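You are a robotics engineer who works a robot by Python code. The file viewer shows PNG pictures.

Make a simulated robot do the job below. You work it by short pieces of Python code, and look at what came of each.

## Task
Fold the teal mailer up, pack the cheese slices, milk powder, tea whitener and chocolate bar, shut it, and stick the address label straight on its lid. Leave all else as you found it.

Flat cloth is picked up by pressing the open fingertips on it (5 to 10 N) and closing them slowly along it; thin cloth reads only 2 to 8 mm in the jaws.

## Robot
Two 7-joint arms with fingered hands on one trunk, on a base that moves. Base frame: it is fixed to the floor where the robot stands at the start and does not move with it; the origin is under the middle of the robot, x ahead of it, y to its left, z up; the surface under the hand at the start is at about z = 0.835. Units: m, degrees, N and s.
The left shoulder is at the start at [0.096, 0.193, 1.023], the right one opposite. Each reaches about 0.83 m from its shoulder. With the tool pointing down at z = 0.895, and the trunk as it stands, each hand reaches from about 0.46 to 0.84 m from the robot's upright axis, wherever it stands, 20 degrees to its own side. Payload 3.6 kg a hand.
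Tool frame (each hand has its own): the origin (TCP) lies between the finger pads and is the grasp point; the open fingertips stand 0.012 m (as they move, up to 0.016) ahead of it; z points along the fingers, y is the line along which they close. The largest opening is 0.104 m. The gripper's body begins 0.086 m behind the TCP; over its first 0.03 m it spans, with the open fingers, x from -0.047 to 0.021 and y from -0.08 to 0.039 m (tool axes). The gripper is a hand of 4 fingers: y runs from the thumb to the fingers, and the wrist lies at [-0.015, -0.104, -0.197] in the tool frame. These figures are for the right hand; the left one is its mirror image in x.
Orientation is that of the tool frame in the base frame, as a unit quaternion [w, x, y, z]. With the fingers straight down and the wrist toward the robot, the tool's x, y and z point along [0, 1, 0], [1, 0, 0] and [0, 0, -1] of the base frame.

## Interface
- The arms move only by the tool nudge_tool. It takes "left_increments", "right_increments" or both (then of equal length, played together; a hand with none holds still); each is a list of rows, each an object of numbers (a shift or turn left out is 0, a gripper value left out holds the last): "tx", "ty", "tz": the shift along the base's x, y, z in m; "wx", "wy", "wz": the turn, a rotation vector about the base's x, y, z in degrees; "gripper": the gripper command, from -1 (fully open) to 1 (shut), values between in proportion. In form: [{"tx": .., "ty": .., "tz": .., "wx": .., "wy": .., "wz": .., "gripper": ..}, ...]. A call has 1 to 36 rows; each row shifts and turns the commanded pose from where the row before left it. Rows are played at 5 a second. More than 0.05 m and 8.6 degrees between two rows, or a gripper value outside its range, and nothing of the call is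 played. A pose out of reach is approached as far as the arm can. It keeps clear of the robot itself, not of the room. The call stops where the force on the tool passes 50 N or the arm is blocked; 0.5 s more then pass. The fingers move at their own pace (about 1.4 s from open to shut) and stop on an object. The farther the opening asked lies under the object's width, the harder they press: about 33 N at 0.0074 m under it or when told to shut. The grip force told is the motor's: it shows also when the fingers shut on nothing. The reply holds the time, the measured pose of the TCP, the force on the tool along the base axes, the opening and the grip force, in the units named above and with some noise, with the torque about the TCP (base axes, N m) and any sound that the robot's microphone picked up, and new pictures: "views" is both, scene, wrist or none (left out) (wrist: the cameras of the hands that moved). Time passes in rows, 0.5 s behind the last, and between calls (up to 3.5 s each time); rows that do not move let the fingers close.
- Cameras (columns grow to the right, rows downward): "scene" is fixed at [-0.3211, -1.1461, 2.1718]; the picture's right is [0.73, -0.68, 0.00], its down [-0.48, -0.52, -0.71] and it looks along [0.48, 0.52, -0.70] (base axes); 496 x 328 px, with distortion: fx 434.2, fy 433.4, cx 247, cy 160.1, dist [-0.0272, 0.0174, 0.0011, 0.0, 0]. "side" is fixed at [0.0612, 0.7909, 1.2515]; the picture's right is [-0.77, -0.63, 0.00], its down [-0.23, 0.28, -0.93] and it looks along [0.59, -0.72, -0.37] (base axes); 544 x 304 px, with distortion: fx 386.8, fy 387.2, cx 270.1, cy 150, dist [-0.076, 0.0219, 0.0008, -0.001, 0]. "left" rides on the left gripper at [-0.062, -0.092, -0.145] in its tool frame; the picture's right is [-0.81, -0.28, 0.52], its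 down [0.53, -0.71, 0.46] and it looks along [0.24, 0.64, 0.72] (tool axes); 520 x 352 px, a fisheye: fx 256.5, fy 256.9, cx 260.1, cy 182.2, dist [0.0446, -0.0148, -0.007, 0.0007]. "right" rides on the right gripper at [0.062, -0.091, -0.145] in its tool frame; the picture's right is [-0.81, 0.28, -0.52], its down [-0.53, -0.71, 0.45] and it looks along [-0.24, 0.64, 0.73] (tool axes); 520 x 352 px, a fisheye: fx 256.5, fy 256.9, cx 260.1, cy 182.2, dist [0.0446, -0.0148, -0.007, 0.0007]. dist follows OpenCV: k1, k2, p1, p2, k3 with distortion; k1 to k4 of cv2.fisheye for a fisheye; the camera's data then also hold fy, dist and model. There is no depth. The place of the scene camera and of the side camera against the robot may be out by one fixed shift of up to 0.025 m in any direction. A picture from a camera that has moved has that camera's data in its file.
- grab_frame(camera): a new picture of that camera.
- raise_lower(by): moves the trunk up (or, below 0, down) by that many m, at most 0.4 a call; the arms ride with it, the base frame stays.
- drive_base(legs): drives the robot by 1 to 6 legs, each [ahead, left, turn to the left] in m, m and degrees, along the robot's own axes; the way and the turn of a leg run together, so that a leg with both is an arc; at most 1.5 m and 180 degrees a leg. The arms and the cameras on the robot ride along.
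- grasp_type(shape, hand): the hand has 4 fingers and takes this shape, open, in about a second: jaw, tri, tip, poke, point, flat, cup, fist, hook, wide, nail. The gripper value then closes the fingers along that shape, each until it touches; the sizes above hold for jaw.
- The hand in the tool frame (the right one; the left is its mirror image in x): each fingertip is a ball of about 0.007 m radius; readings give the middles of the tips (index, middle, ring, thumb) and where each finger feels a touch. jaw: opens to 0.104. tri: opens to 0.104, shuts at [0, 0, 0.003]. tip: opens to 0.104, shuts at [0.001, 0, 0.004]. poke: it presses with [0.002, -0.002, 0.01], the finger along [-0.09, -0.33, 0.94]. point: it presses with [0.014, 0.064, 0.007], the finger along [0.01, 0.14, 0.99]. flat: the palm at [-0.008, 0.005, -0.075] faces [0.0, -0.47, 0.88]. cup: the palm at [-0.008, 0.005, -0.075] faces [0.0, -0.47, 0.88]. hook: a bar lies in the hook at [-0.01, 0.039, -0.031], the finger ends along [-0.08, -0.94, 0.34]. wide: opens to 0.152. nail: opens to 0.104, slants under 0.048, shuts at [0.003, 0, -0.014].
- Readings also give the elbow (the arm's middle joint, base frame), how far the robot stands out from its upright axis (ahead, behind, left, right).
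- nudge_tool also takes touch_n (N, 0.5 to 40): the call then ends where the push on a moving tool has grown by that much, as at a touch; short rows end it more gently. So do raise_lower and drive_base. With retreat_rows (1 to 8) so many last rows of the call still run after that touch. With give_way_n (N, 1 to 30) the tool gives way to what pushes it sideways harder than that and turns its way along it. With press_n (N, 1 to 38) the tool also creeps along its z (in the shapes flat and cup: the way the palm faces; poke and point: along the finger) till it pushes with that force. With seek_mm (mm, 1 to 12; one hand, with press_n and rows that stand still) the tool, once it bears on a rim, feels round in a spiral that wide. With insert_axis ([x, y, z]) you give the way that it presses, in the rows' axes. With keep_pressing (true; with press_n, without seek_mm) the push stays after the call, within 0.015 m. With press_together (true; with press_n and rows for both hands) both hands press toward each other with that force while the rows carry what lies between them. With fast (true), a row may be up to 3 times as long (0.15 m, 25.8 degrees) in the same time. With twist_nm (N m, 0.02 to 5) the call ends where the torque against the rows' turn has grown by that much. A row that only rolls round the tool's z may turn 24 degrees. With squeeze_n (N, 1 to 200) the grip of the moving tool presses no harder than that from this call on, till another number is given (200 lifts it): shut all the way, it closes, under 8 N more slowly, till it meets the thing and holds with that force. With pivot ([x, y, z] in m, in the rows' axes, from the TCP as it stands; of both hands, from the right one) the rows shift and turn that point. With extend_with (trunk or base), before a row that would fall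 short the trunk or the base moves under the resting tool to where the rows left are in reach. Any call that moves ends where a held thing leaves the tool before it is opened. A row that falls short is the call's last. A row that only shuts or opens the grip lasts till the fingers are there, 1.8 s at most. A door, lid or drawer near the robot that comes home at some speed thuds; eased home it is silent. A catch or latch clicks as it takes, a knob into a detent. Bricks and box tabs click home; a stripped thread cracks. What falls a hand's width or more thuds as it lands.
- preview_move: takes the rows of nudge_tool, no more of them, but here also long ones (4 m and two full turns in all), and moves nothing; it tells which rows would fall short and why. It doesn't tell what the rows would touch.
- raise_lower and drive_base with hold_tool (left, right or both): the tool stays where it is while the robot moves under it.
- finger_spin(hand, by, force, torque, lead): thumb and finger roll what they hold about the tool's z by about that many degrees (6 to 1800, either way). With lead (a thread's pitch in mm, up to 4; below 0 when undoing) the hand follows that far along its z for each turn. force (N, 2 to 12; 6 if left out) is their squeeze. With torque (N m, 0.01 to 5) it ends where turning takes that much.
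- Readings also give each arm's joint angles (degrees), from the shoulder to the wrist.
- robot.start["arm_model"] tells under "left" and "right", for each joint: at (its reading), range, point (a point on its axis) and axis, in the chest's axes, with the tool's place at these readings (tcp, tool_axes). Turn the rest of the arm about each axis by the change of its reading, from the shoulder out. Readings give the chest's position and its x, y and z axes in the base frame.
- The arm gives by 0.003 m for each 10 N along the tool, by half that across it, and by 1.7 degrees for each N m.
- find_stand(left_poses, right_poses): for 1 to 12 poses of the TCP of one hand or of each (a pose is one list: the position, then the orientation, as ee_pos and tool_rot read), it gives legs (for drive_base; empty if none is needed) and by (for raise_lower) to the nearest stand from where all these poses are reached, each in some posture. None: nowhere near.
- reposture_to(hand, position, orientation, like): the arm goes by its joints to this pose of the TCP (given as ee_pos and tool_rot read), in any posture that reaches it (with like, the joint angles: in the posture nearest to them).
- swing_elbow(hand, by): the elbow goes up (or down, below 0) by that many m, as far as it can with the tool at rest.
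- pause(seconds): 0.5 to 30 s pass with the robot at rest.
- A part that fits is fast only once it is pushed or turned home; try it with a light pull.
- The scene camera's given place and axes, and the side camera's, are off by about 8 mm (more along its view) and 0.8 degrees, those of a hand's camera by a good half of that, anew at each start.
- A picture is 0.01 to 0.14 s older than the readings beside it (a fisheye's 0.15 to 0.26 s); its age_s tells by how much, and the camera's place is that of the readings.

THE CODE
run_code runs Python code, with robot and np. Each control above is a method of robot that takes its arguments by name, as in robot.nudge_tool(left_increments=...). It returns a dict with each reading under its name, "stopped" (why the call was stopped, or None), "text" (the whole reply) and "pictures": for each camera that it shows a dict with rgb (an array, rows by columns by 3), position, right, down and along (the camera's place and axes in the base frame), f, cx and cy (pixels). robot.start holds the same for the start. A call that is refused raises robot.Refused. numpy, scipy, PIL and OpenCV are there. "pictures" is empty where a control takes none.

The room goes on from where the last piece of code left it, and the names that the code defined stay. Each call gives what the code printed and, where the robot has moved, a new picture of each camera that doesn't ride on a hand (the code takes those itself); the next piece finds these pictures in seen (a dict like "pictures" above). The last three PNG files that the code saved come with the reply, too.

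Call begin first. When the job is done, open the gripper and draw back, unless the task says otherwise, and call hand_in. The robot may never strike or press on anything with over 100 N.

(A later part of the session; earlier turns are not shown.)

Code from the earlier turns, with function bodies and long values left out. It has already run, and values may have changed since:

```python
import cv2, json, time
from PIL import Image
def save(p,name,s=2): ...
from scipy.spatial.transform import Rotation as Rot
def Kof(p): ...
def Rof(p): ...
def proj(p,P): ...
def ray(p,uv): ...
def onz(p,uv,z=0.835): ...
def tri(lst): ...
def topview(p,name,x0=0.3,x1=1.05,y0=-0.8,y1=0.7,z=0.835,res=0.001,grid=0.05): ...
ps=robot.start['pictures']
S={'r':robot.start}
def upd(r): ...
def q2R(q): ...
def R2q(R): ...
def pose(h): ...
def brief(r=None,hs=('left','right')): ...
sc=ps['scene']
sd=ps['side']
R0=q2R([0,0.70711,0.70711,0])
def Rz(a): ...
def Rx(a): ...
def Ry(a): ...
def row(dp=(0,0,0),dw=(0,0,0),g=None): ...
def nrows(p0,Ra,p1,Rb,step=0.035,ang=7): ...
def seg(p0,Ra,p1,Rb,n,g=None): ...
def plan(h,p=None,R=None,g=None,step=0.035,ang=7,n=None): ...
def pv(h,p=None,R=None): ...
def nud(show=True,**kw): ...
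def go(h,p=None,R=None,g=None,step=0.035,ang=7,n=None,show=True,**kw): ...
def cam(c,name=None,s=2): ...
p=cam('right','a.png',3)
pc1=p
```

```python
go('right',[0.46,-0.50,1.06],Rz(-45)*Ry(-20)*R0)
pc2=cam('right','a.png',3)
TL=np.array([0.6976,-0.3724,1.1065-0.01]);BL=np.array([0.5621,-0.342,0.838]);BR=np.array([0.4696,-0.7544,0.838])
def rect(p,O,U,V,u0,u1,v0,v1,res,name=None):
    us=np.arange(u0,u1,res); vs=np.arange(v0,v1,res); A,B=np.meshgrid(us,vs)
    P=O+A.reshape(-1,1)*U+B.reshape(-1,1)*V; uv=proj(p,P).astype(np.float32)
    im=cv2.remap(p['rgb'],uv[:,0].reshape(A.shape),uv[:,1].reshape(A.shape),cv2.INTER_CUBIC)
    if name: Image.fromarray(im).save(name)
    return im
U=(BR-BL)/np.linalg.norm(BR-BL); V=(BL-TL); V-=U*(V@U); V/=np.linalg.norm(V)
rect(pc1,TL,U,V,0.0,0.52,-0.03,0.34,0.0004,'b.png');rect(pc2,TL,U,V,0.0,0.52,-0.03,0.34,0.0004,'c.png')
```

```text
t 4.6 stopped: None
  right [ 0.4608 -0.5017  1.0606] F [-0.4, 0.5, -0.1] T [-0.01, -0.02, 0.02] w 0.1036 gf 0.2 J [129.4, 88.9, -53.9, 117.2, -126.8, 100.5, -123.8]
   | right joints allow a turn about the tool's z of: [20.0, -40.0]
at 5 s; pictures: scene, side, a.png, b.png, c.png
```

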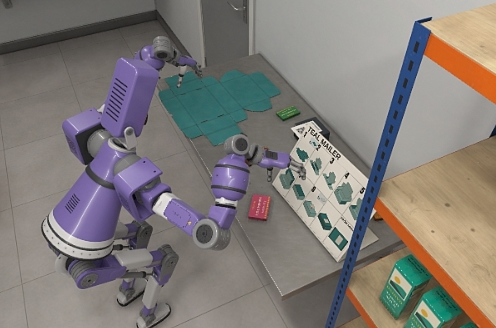

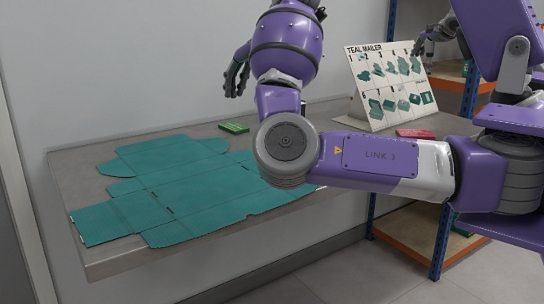

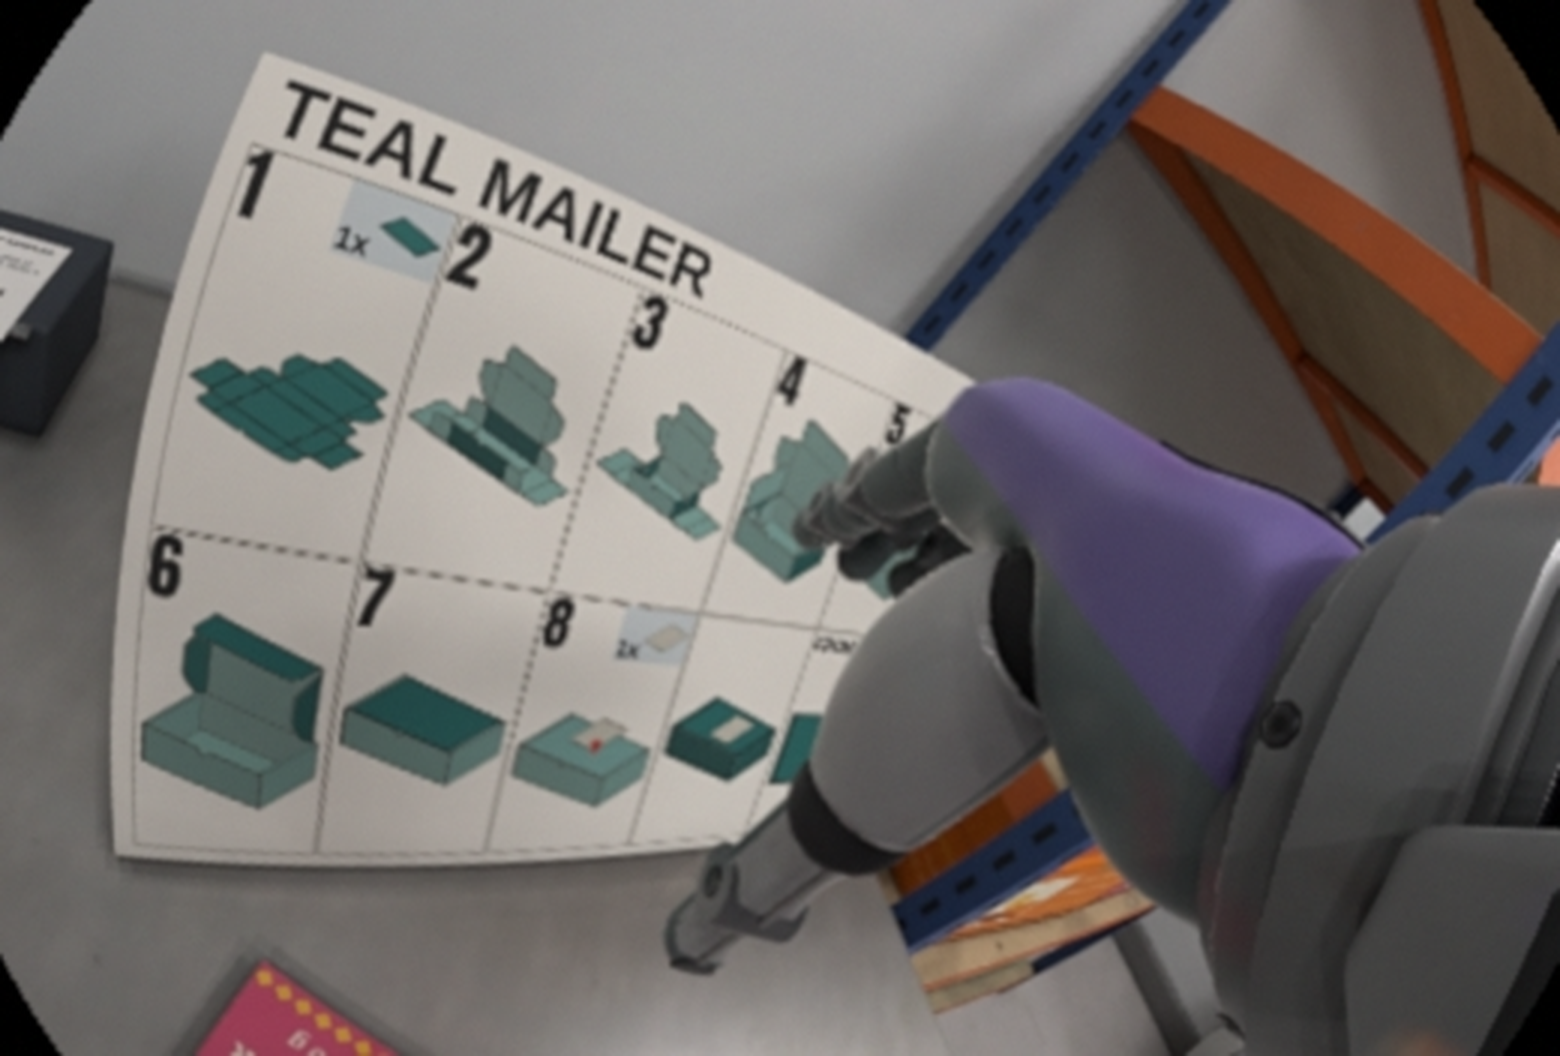

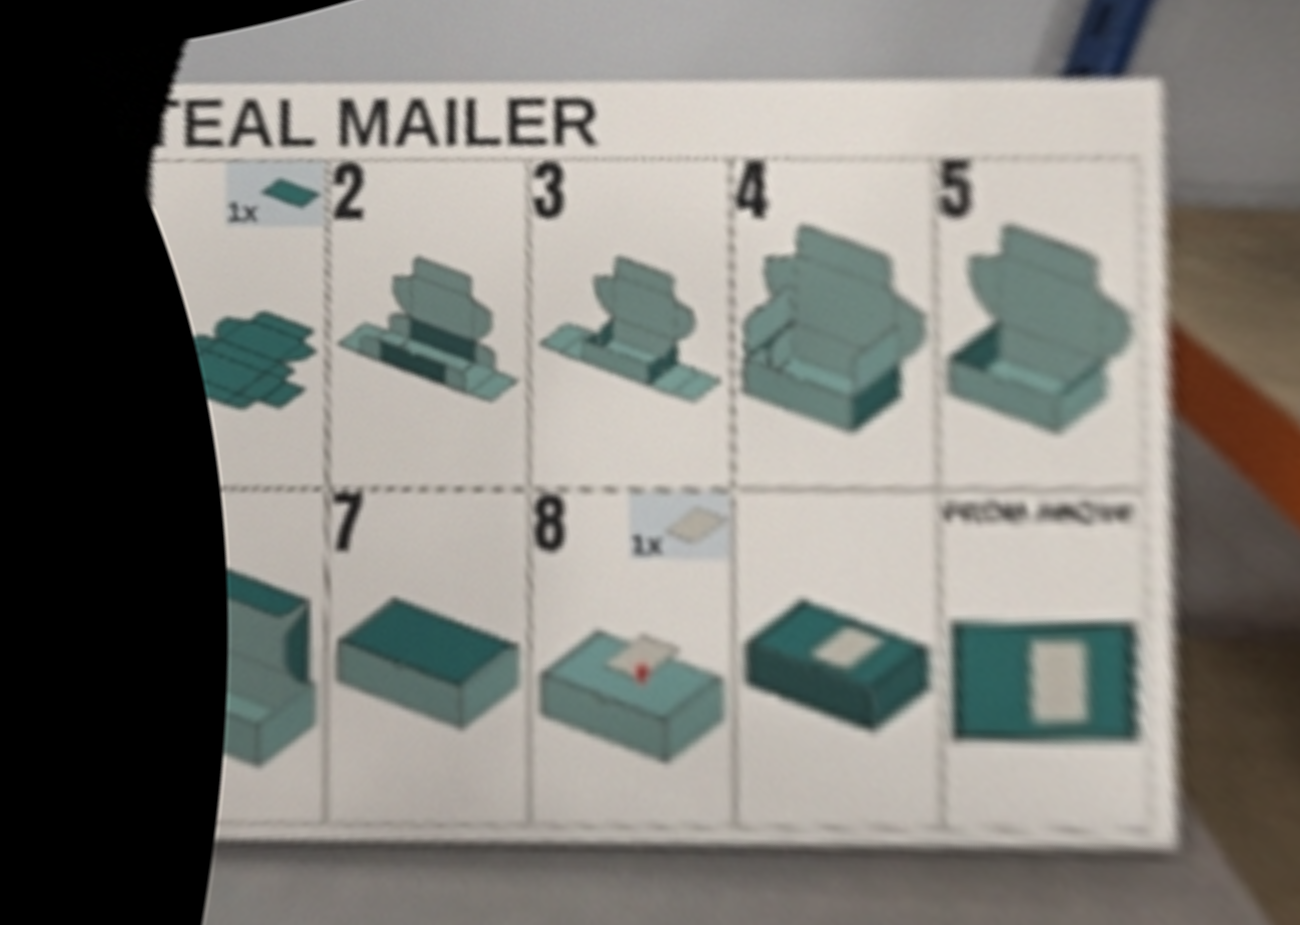

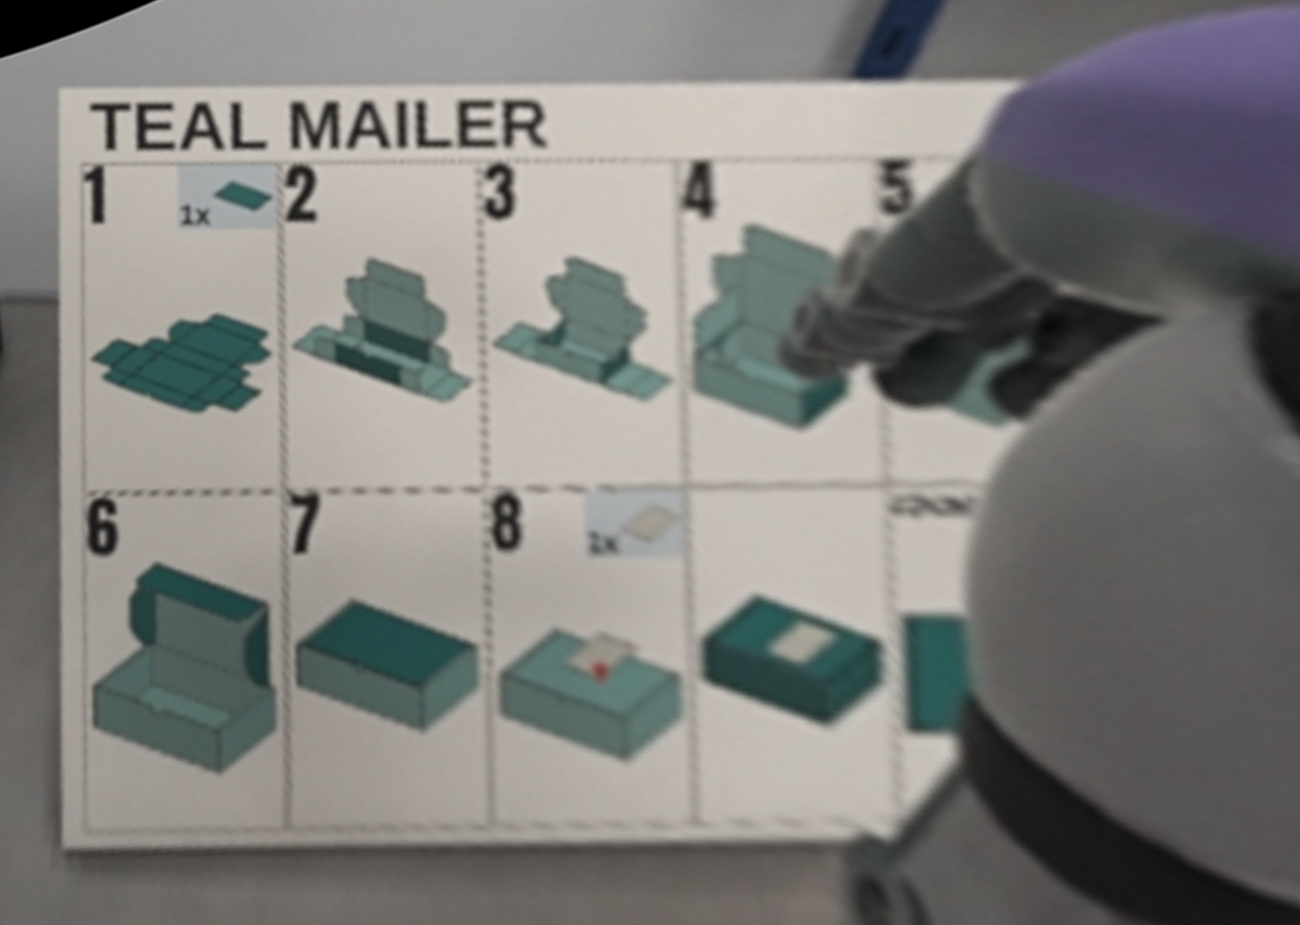

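```python
go('right',[0.45,-0.33,1.10],Rz(-25)*Ry(-20)*R0)
r=upd(robot.raise_lower(by=0.2)); brief(r); print(r['chest position'],r['chest axes'],r['trunk travel left (down, up)'],r['left_elbow'],r['right_elbow'])
AM=robot.start['arm_model']
def fk(h,q,cp=None,ca=None,full=False):
    m=AM[h]; cp=np.array(S['chest position'] if cp is None else cp); C=np.array(S['chest axes'] if ca is None else ca).T
    R=np.eye(3); t=np.zeros(3); pts=[]; axs=[]
    for i in range(7):
        p=np.array(m['point'][i]); a=np.array(m['axis'][i]); a=a/np.linalg.norm(a)
        pts.append(cp+C@(R@p+t)); axs.append(C@R@a)
        Ri=Rot.from_rotvec(a*np.radians(q[i]-m['at'][i])).as_matrix()
        t=R@(p-Ri@p)+t; R=R@Ri
    P=cp+C@(R@np.array(m['tcp'])+t); T=Rot.from_matrix(C@R@np.array(m['tool_axes']).T)
    return (P,T,np.array(pts),np.array(axs)) if full else (P,T)
for h in('left','right'):
    P,T,pts,axs=fk(h,S[h+'_joint angles'],full=True); print(P,pose(h)[0],np.degrees((T*pose(h)[1].inv()).magnitude())); print(pts)
```

```text
t 6.3 stopped: None
  right [ 0.4475 -0.3292  1.0984] F [-0.1, 0.0, -0.4] T [0.02, -0.01, 0.01] w 0.1036 gf 0.2 J [140.0, 72.0, -50.1, 129.8, -112.4, 114.1, -116.6]
   | right joints allow a turn about the tool's z of: [10.0, -50.0]
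t 9.3 stopped: None
  left [0.5687 0.1801 1.2552] F [0.0, 0.5, 1.0] T [-0.01, 0.03, 0.03] w 0.1035 gf 0.1 J [110.1, 28.6, -35.8, 88.8, 50.6, -115.2, 33.9]
  right [ 0.4491 -0.3294  1.2995] F [-0.3, -0.2, -0.1] T [-0.01, -0.02, 0.02] w 0.1036 gf 0.1 J [120.3, 65.8, -45.8, 123.0, -120.4, 114.2, -121.5]
[0.0401, -0.0004, 1.2271] [[0.9178, 0.0, -0.397], [0.0, 1.0, 0.0], [0.397, 0.0, 0.9178]] [-0.45, 0.086] [0.341, 0.326, 1.2248] [0.2024, -0.4698, 1.2556]
[0.57   0.1803 1.2555] [0.5687 0.1801 1.2552] 0.1582001292591847
[[0.0585 0.1242 1.2192]
 [0.0585 0.1922 1.2192]
 [0.1405 0.237  1.2144]
 [0.3415 0.3266 1.2266]
 [0.3986 0.2944 1.2977]
 [0.466  0.1958 1.4529]
 [0.499  0.1957 1.4089]]
[ 0.4502 -0.3301  1.2999] [ 0.4491 -0.3294  1.2995] 0.19125368861938355
[[ 0.0585 -0.125   1.2192]
 [ 0.0585 -0.193   1.2192]
 [ 0.0965 -0.2784  1.2238]
 [ 0.2019 -0.469   1.257 ]
 [ 0.2441 -0.4181  1.3276]
 [ 0.2935 -0.2726  1.4488]
 [ 0.3354 -0.2923  1.4191]]
at 9 s; pictures: scene, side
```

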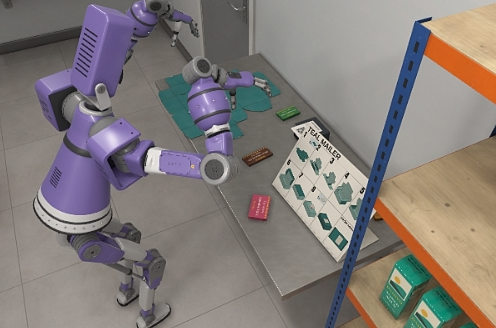

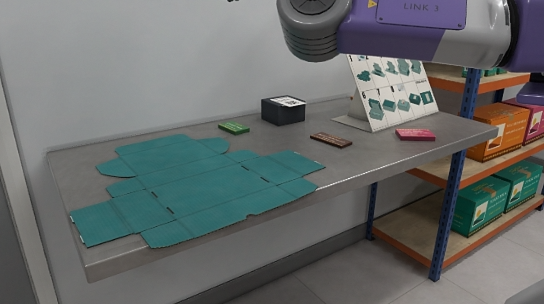

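```python
pv('right',[0.68,-0.52,1.28],Rz(-60)*Ry(-10)*R0)
go('right',[0.68,-0.52,1.28],Rz(-60)*Ry(-10)*R0)
pb1=cam('right','a.png',3)
```

```text
right hand would fall short: row 7 (row 7: the arm is stretched; short by 0.024 m and 3.0 degrees; no clear posture reaches the last pose from here; it does with the base 0.1 m ahead and 0.0 to the left; it does with the tool turned by [-8.0, -29.0, 4.0] degrees about the base axes; with extend_with the robot looks for a place from which the rows are in reach)
right fingertips at the last pose, as now bent (base frame): [[0.714, -0.567, 1.288], [0.7, -0.576, 1.287], [0.685, -0.584, 1.291], [0.651, -0.47, 1.269]]
t 11.9 stopped: None
  right [ 0.6618 -0.5036  1.2832] F [0.1, 0.0, -0.8] T [0.03, 0.01, 0.01] w 0.1037 gf 0.0 J [133.4, 28.2, -65.0, 19.2, -149.5, 81.2, -140.8]
   | right hand out of reach, approached as far as the arm can: row 9 (row 9: the arm is stretched; short by 0.025 m and 3.0 degrees)
   | right joints allow a turn about the tool's z of: [0.0, -30.0]
at 12 s; pictures: scene, side, a.png
```

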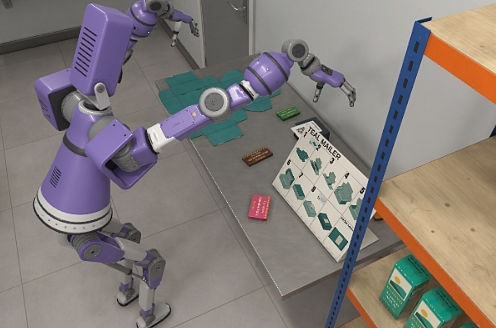

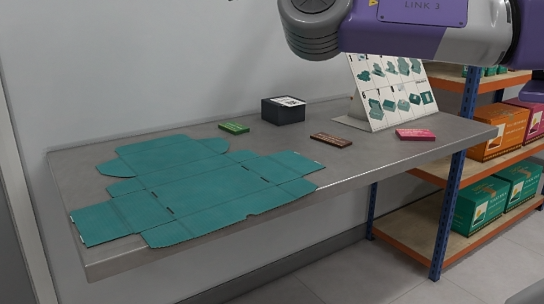

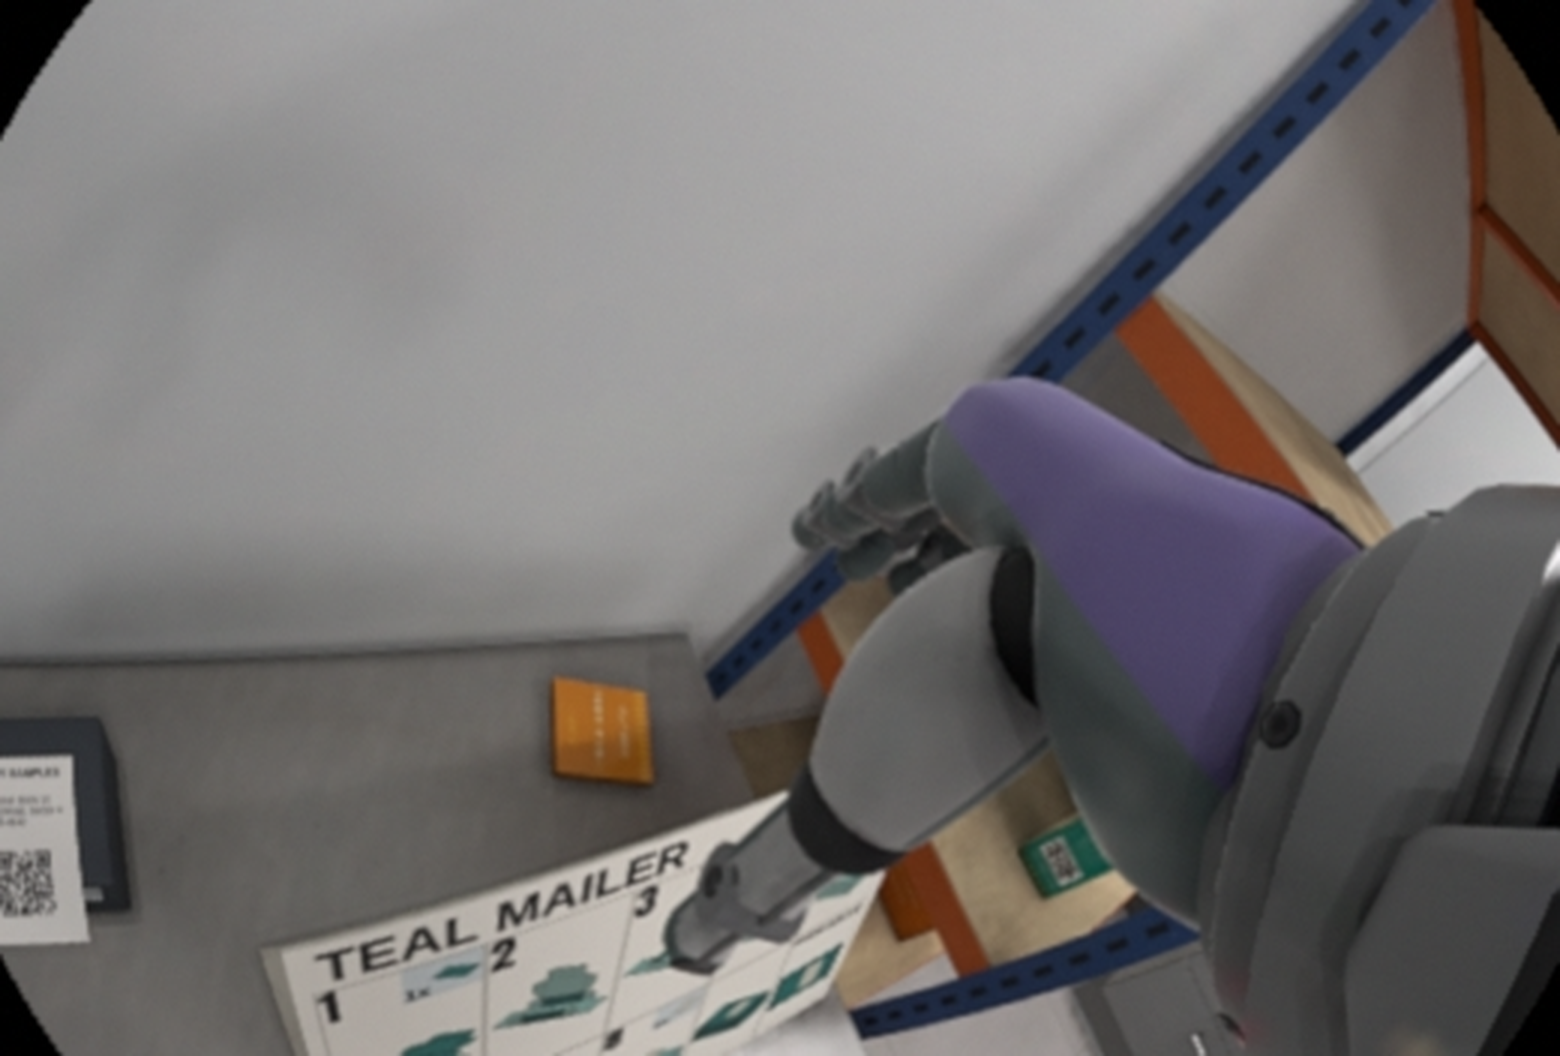

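```python
topview(pb1,'a.png',x0=0.55,x1=1.05,y0=-0.95,y1=-0.15,res=0.0006)
go('right',[0.55,-0.22,1.25],Rz(-15)*Ry(-10)*R0)
go('left',[0.55,0.36,1.20],Rz(10)*Ry(-5)*R0)
pl2=cam('left');pr2=cam('right')
topview(pl2,'b.png',x0=0.4,x1=1.2,y0=-0.5,y1=0.7);topview(pr2,'c.png',x0=0.4,x1=1.2,y0=-0.5,y1=0.7)
```

```text
t 14.4 stopped: None
  right [ 0.5497 -0.2195  1.2479] F [-0.7, -0.8, -0.2] T [0.01, 0.02, 0.01] w 0.1037 gf 0.0 J [122.7, 47.4, -62.7, 105.5, -120.5, 103.5, -119.5]
   | right joints allow a turn about the tool's z of: [110.0, -40.0]
t 16.2 stopped: None
  left [0.5502 0.3592 1.2011] F [0.7, 0.3, -0.6] T [-0.01, 0.01, 0.0] w 0.1035 gf 0.2 J [101.2, 61.0, -41.6, 98.0, 61.2, -95.1, 33.3]
   | left joints allow a turn about the tool's z of: [100.0, -120.0]
at 16 s; pictures: scene, side, a.png, b.png, c.png
```

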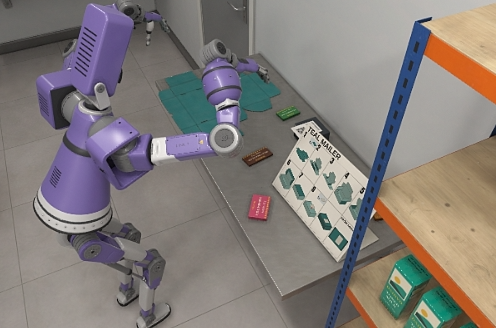

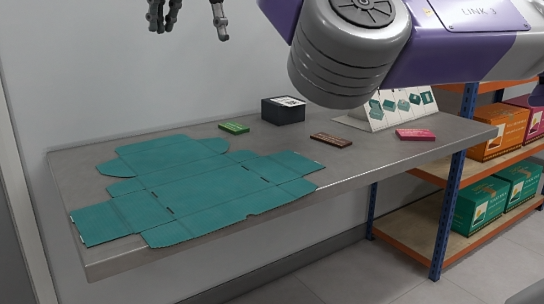

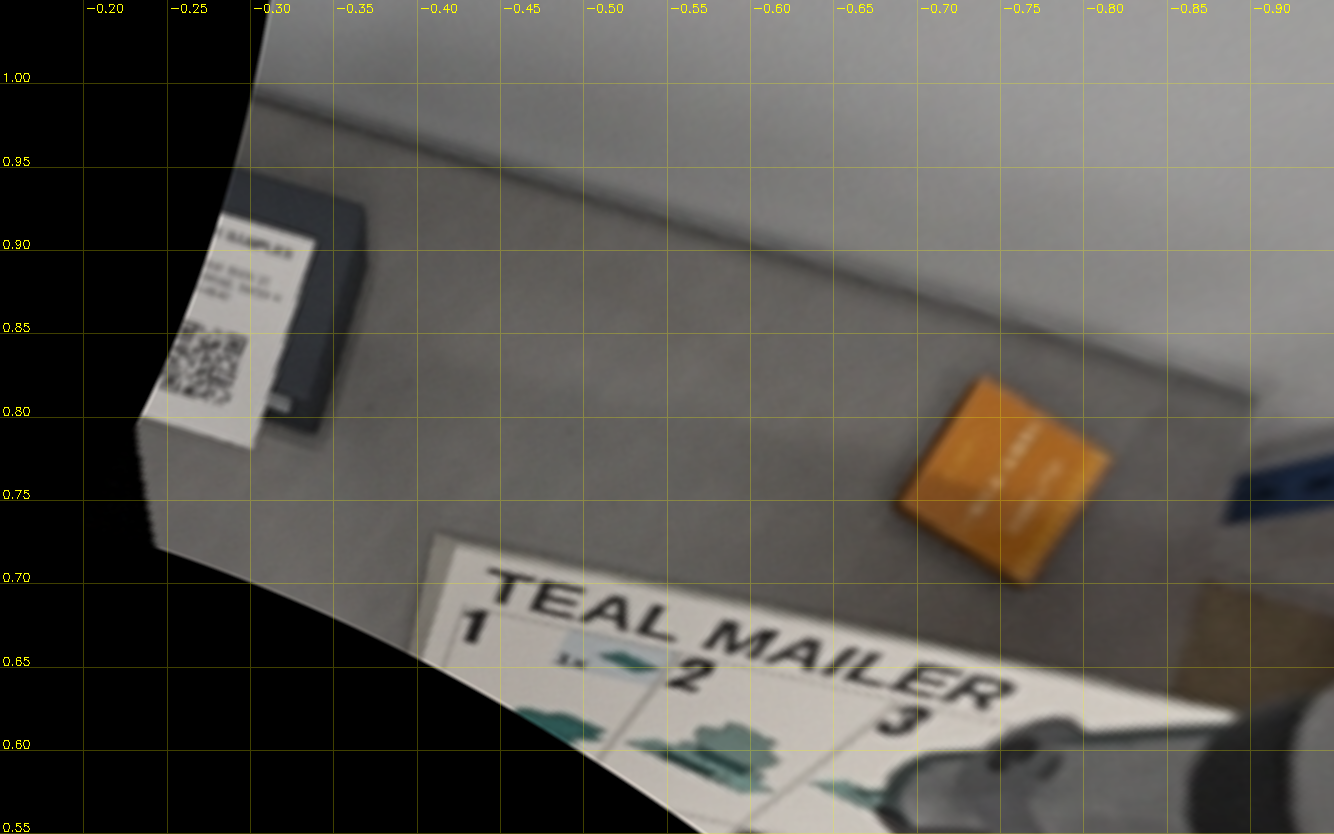

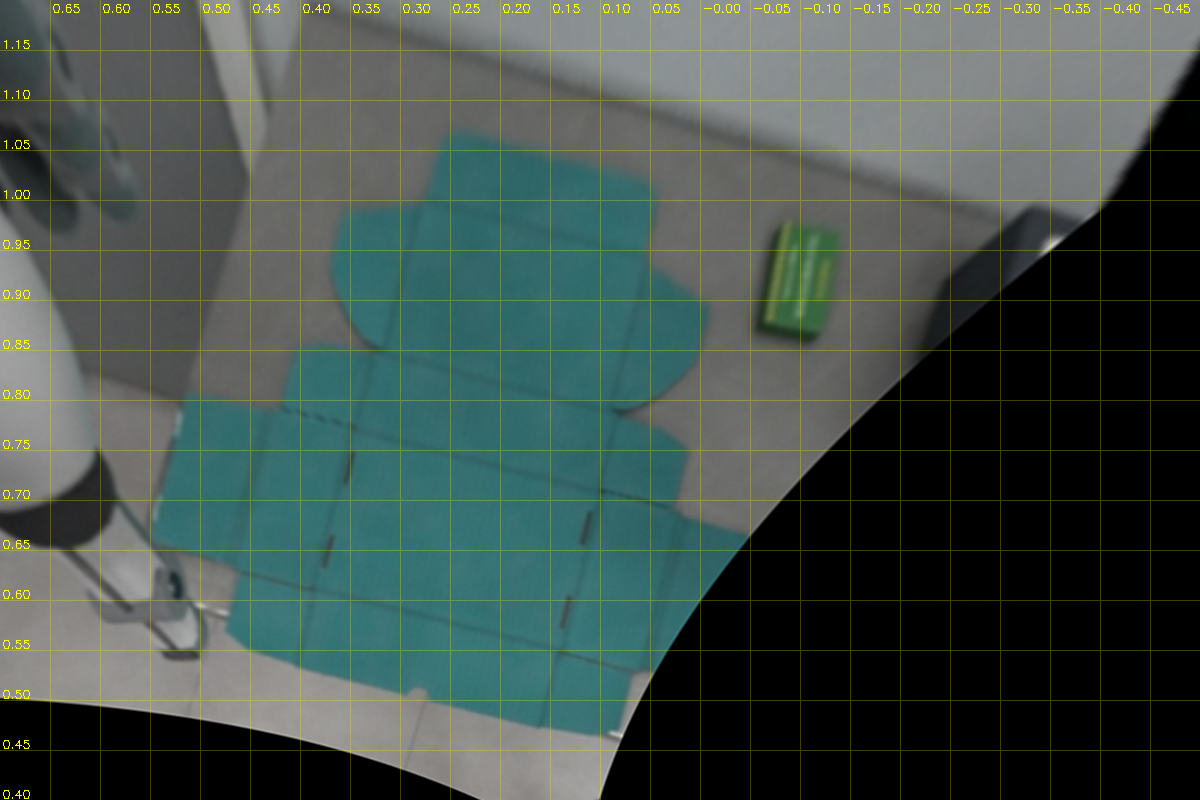

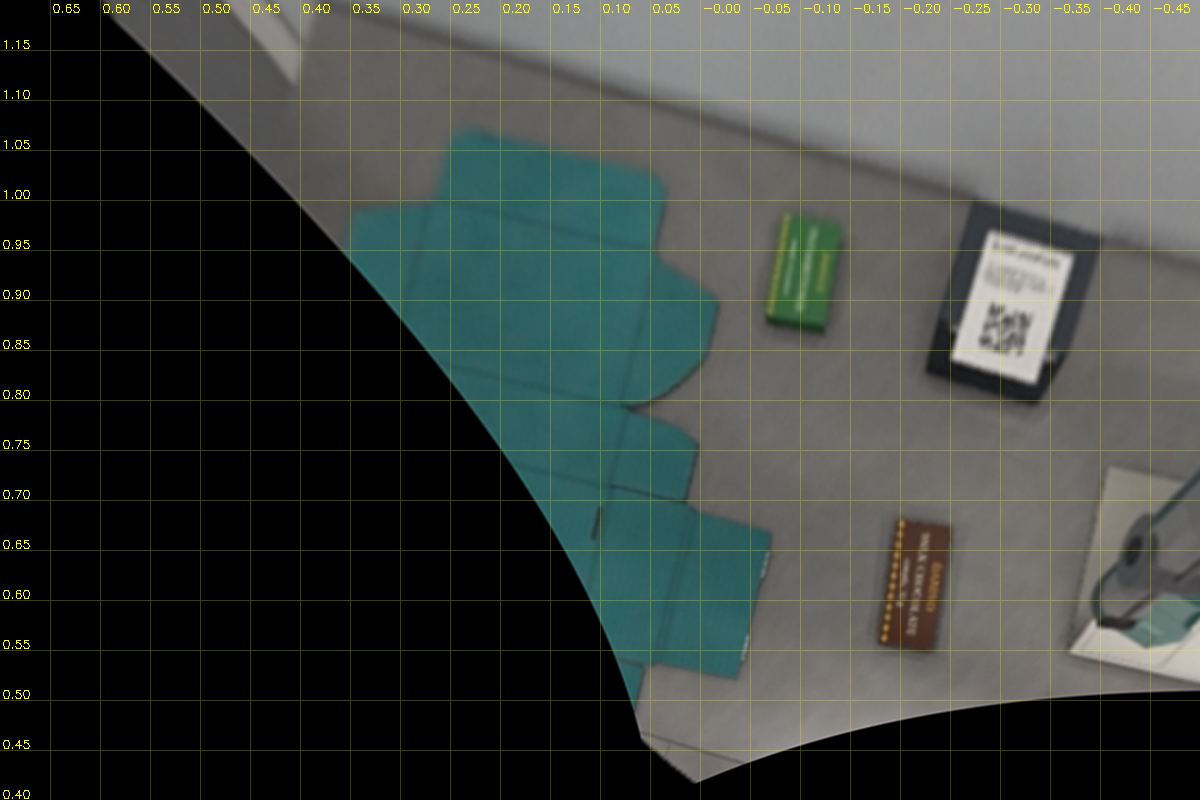

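```python
go('right',[0.50,-0.25,1.20],Rz(0)*Ry(-10)*R0,show=False)
go('left',[0.50,0.25,1.20],Rz(0)*Ry(-10)*R0,show=False)
def drive_to(x,y,hd,**kw):
    x0,y0,h0=S['robot x, y, heading']; c,s=np.cos(np.radians(h0)),np.sin(np.radians(h0))
    dx,dy=x-x0,y-y0; legs=[]
    if abs(hd-h0)>0.7:
        legs.append([0,0,float(hd-h0)]); c,s=np.cos(np.radians(hd)),np.sin(np.radians(hd))
    if np.hypot(dx,dy)>0.005: legs.append([float(c*dx+s*dy),float(-s*dx+c*dy),0])
    r=upd(robot.drive_base(legs=legs,**kw)); print(r['robot x, y, heading'],r['stopped'],r['stands out']); return r
r=drive_to(0.135,0.372,-13.9); brief(r)
```

```text
[0.1394, 0.3666, -13.8] None [0.574, 0.26, 0.531, 0.54]
t 23.4 stopped: None
  left [0.6823 0.4922 1.1994] F [0.4, -0.6, 0.5] T [0.0, -0.01, -0.02] w 0.1035 gf 0.0 J [99.0, 60.4, -40.8, 120.2, 63.6, -95.8, 46.3]
  right [0.5595 0.0073 1.2009] F [-0.2, -0.3, 0.6] T [0.02, -0.01, -0.02] w 0.1037 gf 0.1 J [111.6, 65.0, -56.2, 120.4, -111.9, 89.7, -130.2]
at 23 s; pictures: scene, side
```

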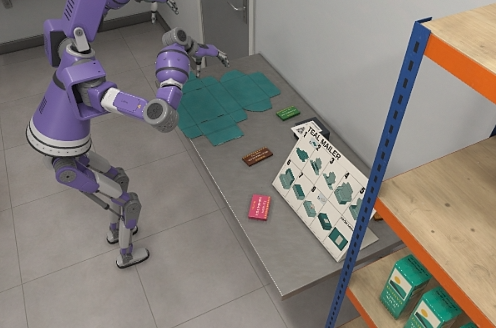

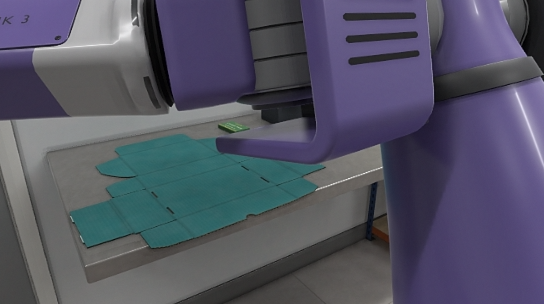

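```python
BX=dict(o=np.array([0.66,0.243,0.835]),yaw=-13.9)
def RB(): return Rz(BX['yaw'])
def W(u,v=None,z=None):
    P=np.array(u,float) if v is None else np.array([u,v,z],float)
    return BX['o']+RB().apply(P)
def Bc(P): return RB().inv().apply(np.array(P,float)-BX['o'])
def go2(pl_,Rl,pr_,Rr,gl=None,gr=None,step=0.035,ang=7,show=True,**kw):
    a,Ra=pose('left'); b,Rb=pose('right')
    n=max(nrows(a,Ra,pl_,Rl,step,ang),nrows(b,Rb,pr_,Rr,step,ang))
    L=seg(a,Ra,pl_,Rl,n,gl); Rr_=seg(b,Rb,pr_,Rr,n,gr)
    while L:
        r=nud(show=False,left_increments=L[:36],right_increments=Rr_[:36],**kw); L=L[36:];Rr_=Rr_[36:]
        if r['stopped']: break
    if show: brief(r)
    return r
def shot(h):
    r=upd(robot.pause(seconds=0.5)); p=cam(h); p['hand']=h; p['tp']=pose(h); return p
CAL=[]
for (a,ya,pa),(b,yb,pb) in [(((-0.08,0.20,0.20),0,0),((-0.08,-0.20,0.20),0,0)),(((-0.02,0.30,0.14),-20,0),((-0.02,-0.30,0.14),20,0)),(((0.10,0.2,0.16),10,-10),((0.10,-0.2,0.16),-10,-10))]:
    go2(W(a),RB()*Rz(ya)*Ry(pa)*R0,W(b),RB()*Rz(yb)*Ry(pb)*R0)
    CAL+= [shot('left'),shot('right')]
def mosaic(ps_,name,cols=2,s=1.5):
    ims=[cv2.resize(p['rgb'] if isinstance(p,dict) else p,None,fx=s,fy=s,interpolation=cv2.INTER_CUBIC) for p in ps_]
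    H=max(i.shape[0] for i in ims);Wd=max(i.shape[1] for i in ims); rows=-(-len(ims)//cols)
    M=np.zeros((H*rows,Wd*cols,3),np.uint8)
    for k,i in enumerate(ims): M[(k//cols)*H:(k//cols)*H+i.shape[0],(k%cols)*Wd:(k%cols)*Wd+i.shape[1]]=i
    Image.fromarray(M).save(name)
for i,n in enumerate('abc'): mosaic(CAL[2*i:2*i+2],n+'.png',s=1.8)
```

```text
t 25.0 stopped: None
  left [0.631  0.4556 1.0349] F [-0.1, -0.6, -0.1] T [0.01, 0.02, 0.04] w 0.1035 gf 0.1 J [80.4, 60.6, -50.6, 131.5, 52.1, -89.8, 59.6]
  right [0.5341 0.0683 1.0343] F [0.0, 0.4, -0.1] T [0.01, 0.04, 0.0] w 0.1037 gf 0.0 J [93.8, 63.5, -66.3, 131.8, -125.8, 84.8, -115.0]
   | left joints allow a turn about the tool's z of: [220.0, -110.0]
   | right joints allow a turn about the tool's z of: [310.0, -40.0]
t 27.3 stopped: None
  left [0.7119 0.5411 0.9743] F [-0.1, 0.6, 0.1] T [-0.01, 0.0, 0.0] w 0.1035 gf 0.0 J [72.0, 69.6, -49.4, 106.1, 70.1, -58.8, 12.6]
  right [ 0.5693 -0.044   0.9749] F [-0.7, 0.5, -0.2] T [0.01, 0.04, -0.02] w 0.1037 gf 0.1 J [86.1, 72.3, -67.3, 106.9, -108.3, 53.4, -163.5]
   | left joints allow a turn about the tool's z of: [170.0, -160.0]
   | right joints allow a turn about the tool's z of: [340.0, 0.0]
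t 29.8 stopped: None
  left [0.8055 0.4114 0.9956] F [-0.8, -0.1, 0.1] T [0.03, 0.01, 0.0] w 0.1035 gf 0.1 J [82.6, 39.4, -54.9, 95.1, 29.1, -77.4, 54.3]
  right [0.711  0.0255 0.994 ] F [0.1, -0.3, 0.4] T [-0.01, -0.01, 0.02] w 0.1037 gf 0.1 J [93.0, 43.0, -70.6, 95.1, -144.7, 72.5, -117.2]
   | left joints allow a turn about the tool's z of: [110.0, -110.0]
   | right joints allow a turn about the tool's z of: [110.0, -40.0]
at 31 s; pictures: scene, side, a.png, b.png, c.png
```

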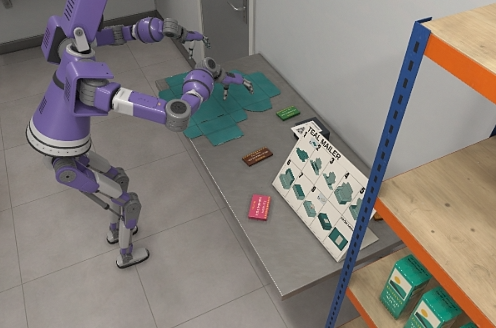

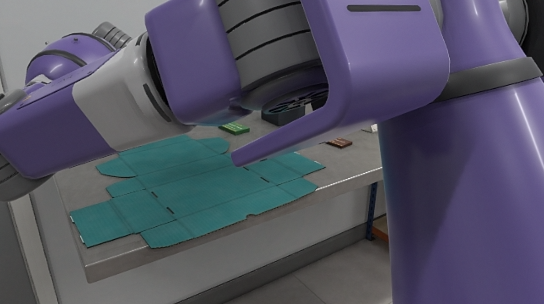

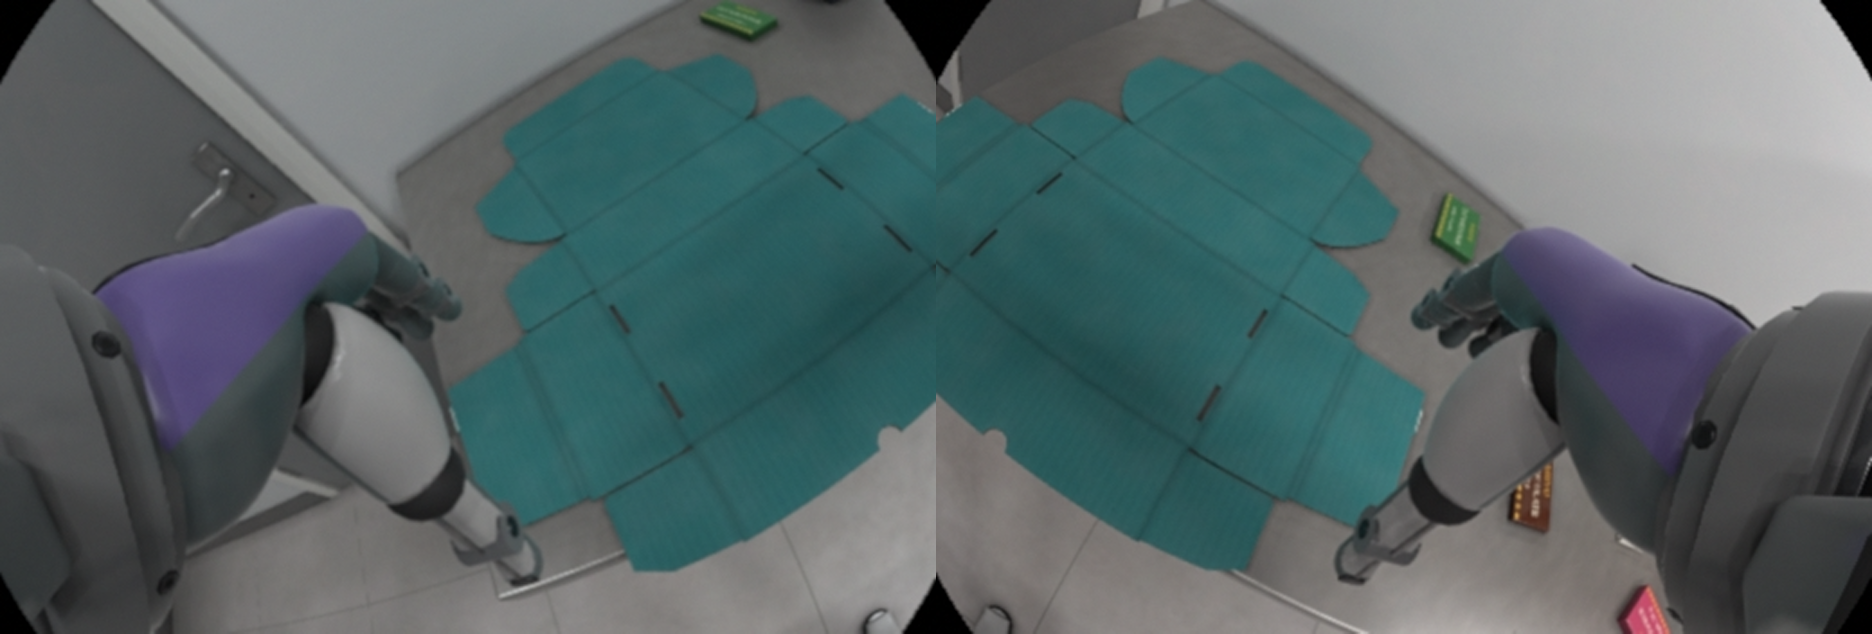

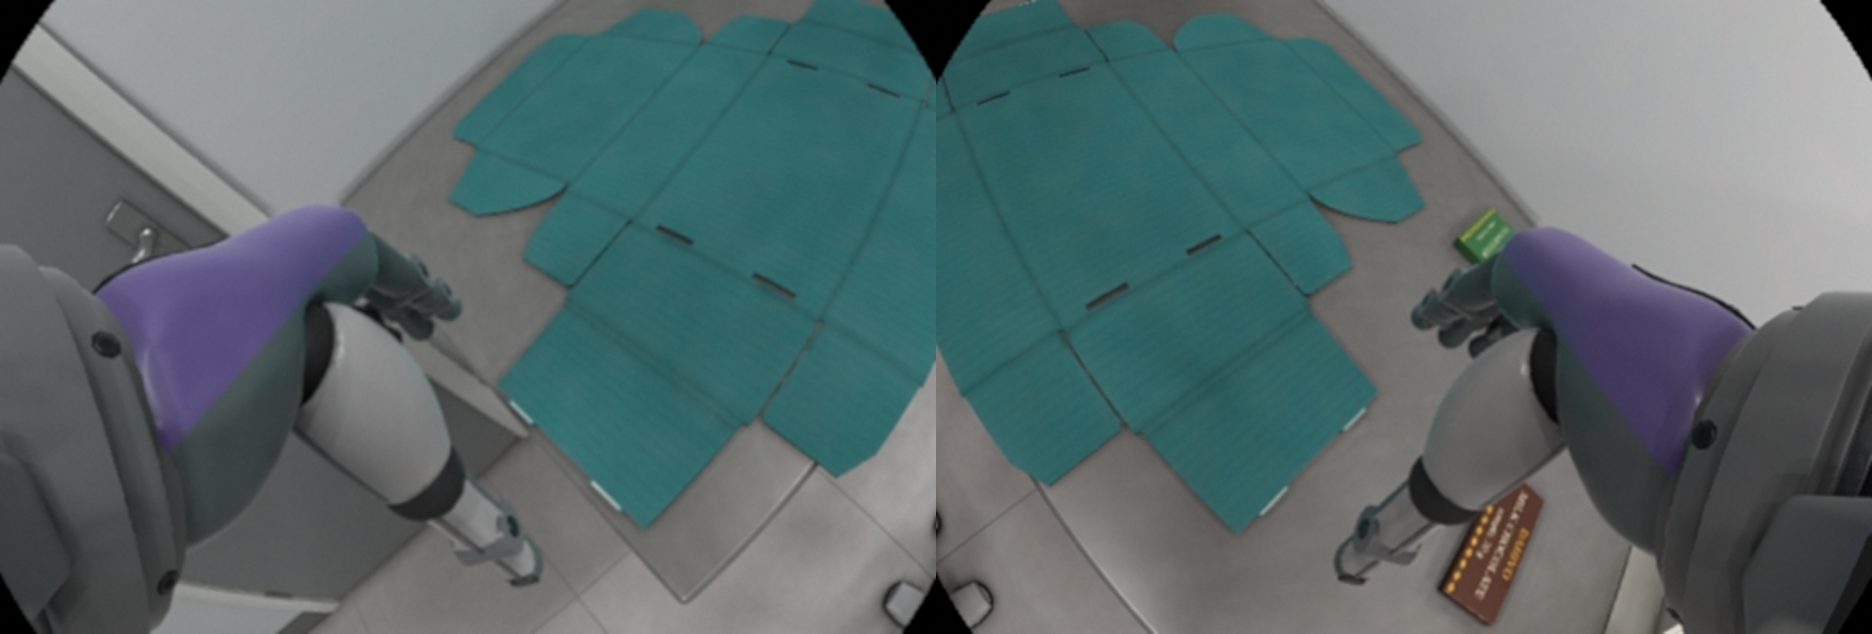

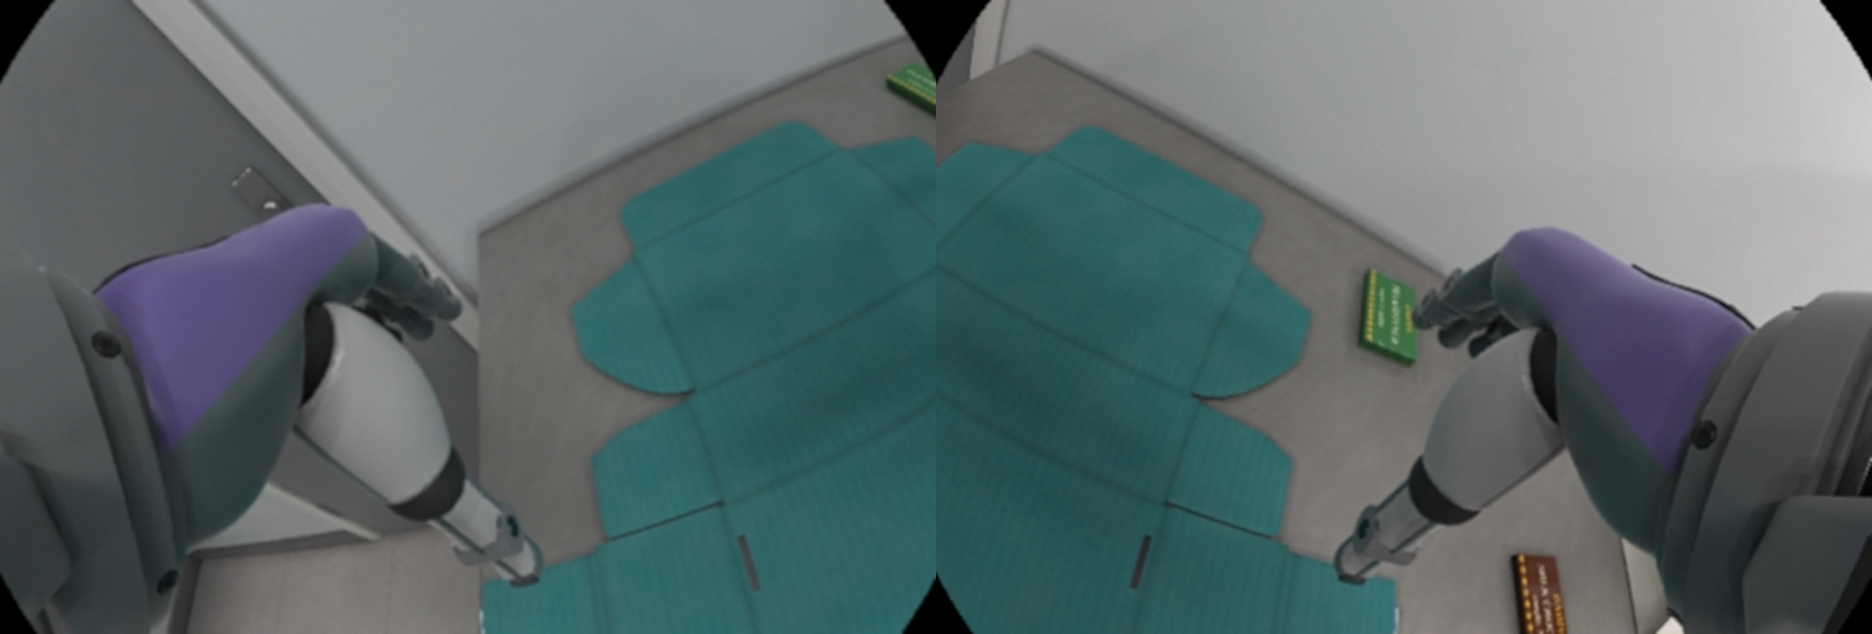

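```python
def bview(p,name=None,u0=-0.2,u1=0.42,v0=-0.33,v1=0.33,z=0.0,res=0.0005,grid=0.02):
    us=np.arange(u1,u0,-res); vs=np.arange(v1,v0,-res); X,Y=np.meshgrid(us,vs,indexing='ij')
    uv=proj(p,W(np.c_[X.ravel(),Y.ravel(),np.full(X.size,z)])).astype(np.float32)
    im=np.ascontiguousarray(cv2.remap(p['rgb'],uv[:,0].reshape(X.shape),uv[:,1].reshape(X.shape),cv2.INTER_CUBIC))
    if grid:
        ov=im.copy()
        for x in np.arange(np.ceil(u0/grid)*grid,u1,grid):
            r=int(round((u1-x)/res)); cv2.line(ov,(0,r),(im.shape[1],r),(255,255,0),1)
            for I in(im,ov): cv2.putText(I,'%d'%round(x*1000),(2,r-2),0,0.4,(255,255,0),1)
        for y in np.arange(np.ceil(v0/grid)*grid,v1,grid):
            c=int(round((v1-y)/res)); cv2.line(ov,(c,0),(c,im.shape[0]),(255,255,0),1)
            for I in(im,ov): cv2.putText(I,'%d'%round(y*1000),(c+2,12),0,0.35,(255,255,0),1)
        im=cv2.addWeighted(im,0.85,ov,0.15,0)
    if name: Image.fromarray(im).save(name)
    return im
bview(CAL[0],'a.png');bview(CAL[1],'b.png');
```

```text
at 31 s; pictures: a.png, b.png
```

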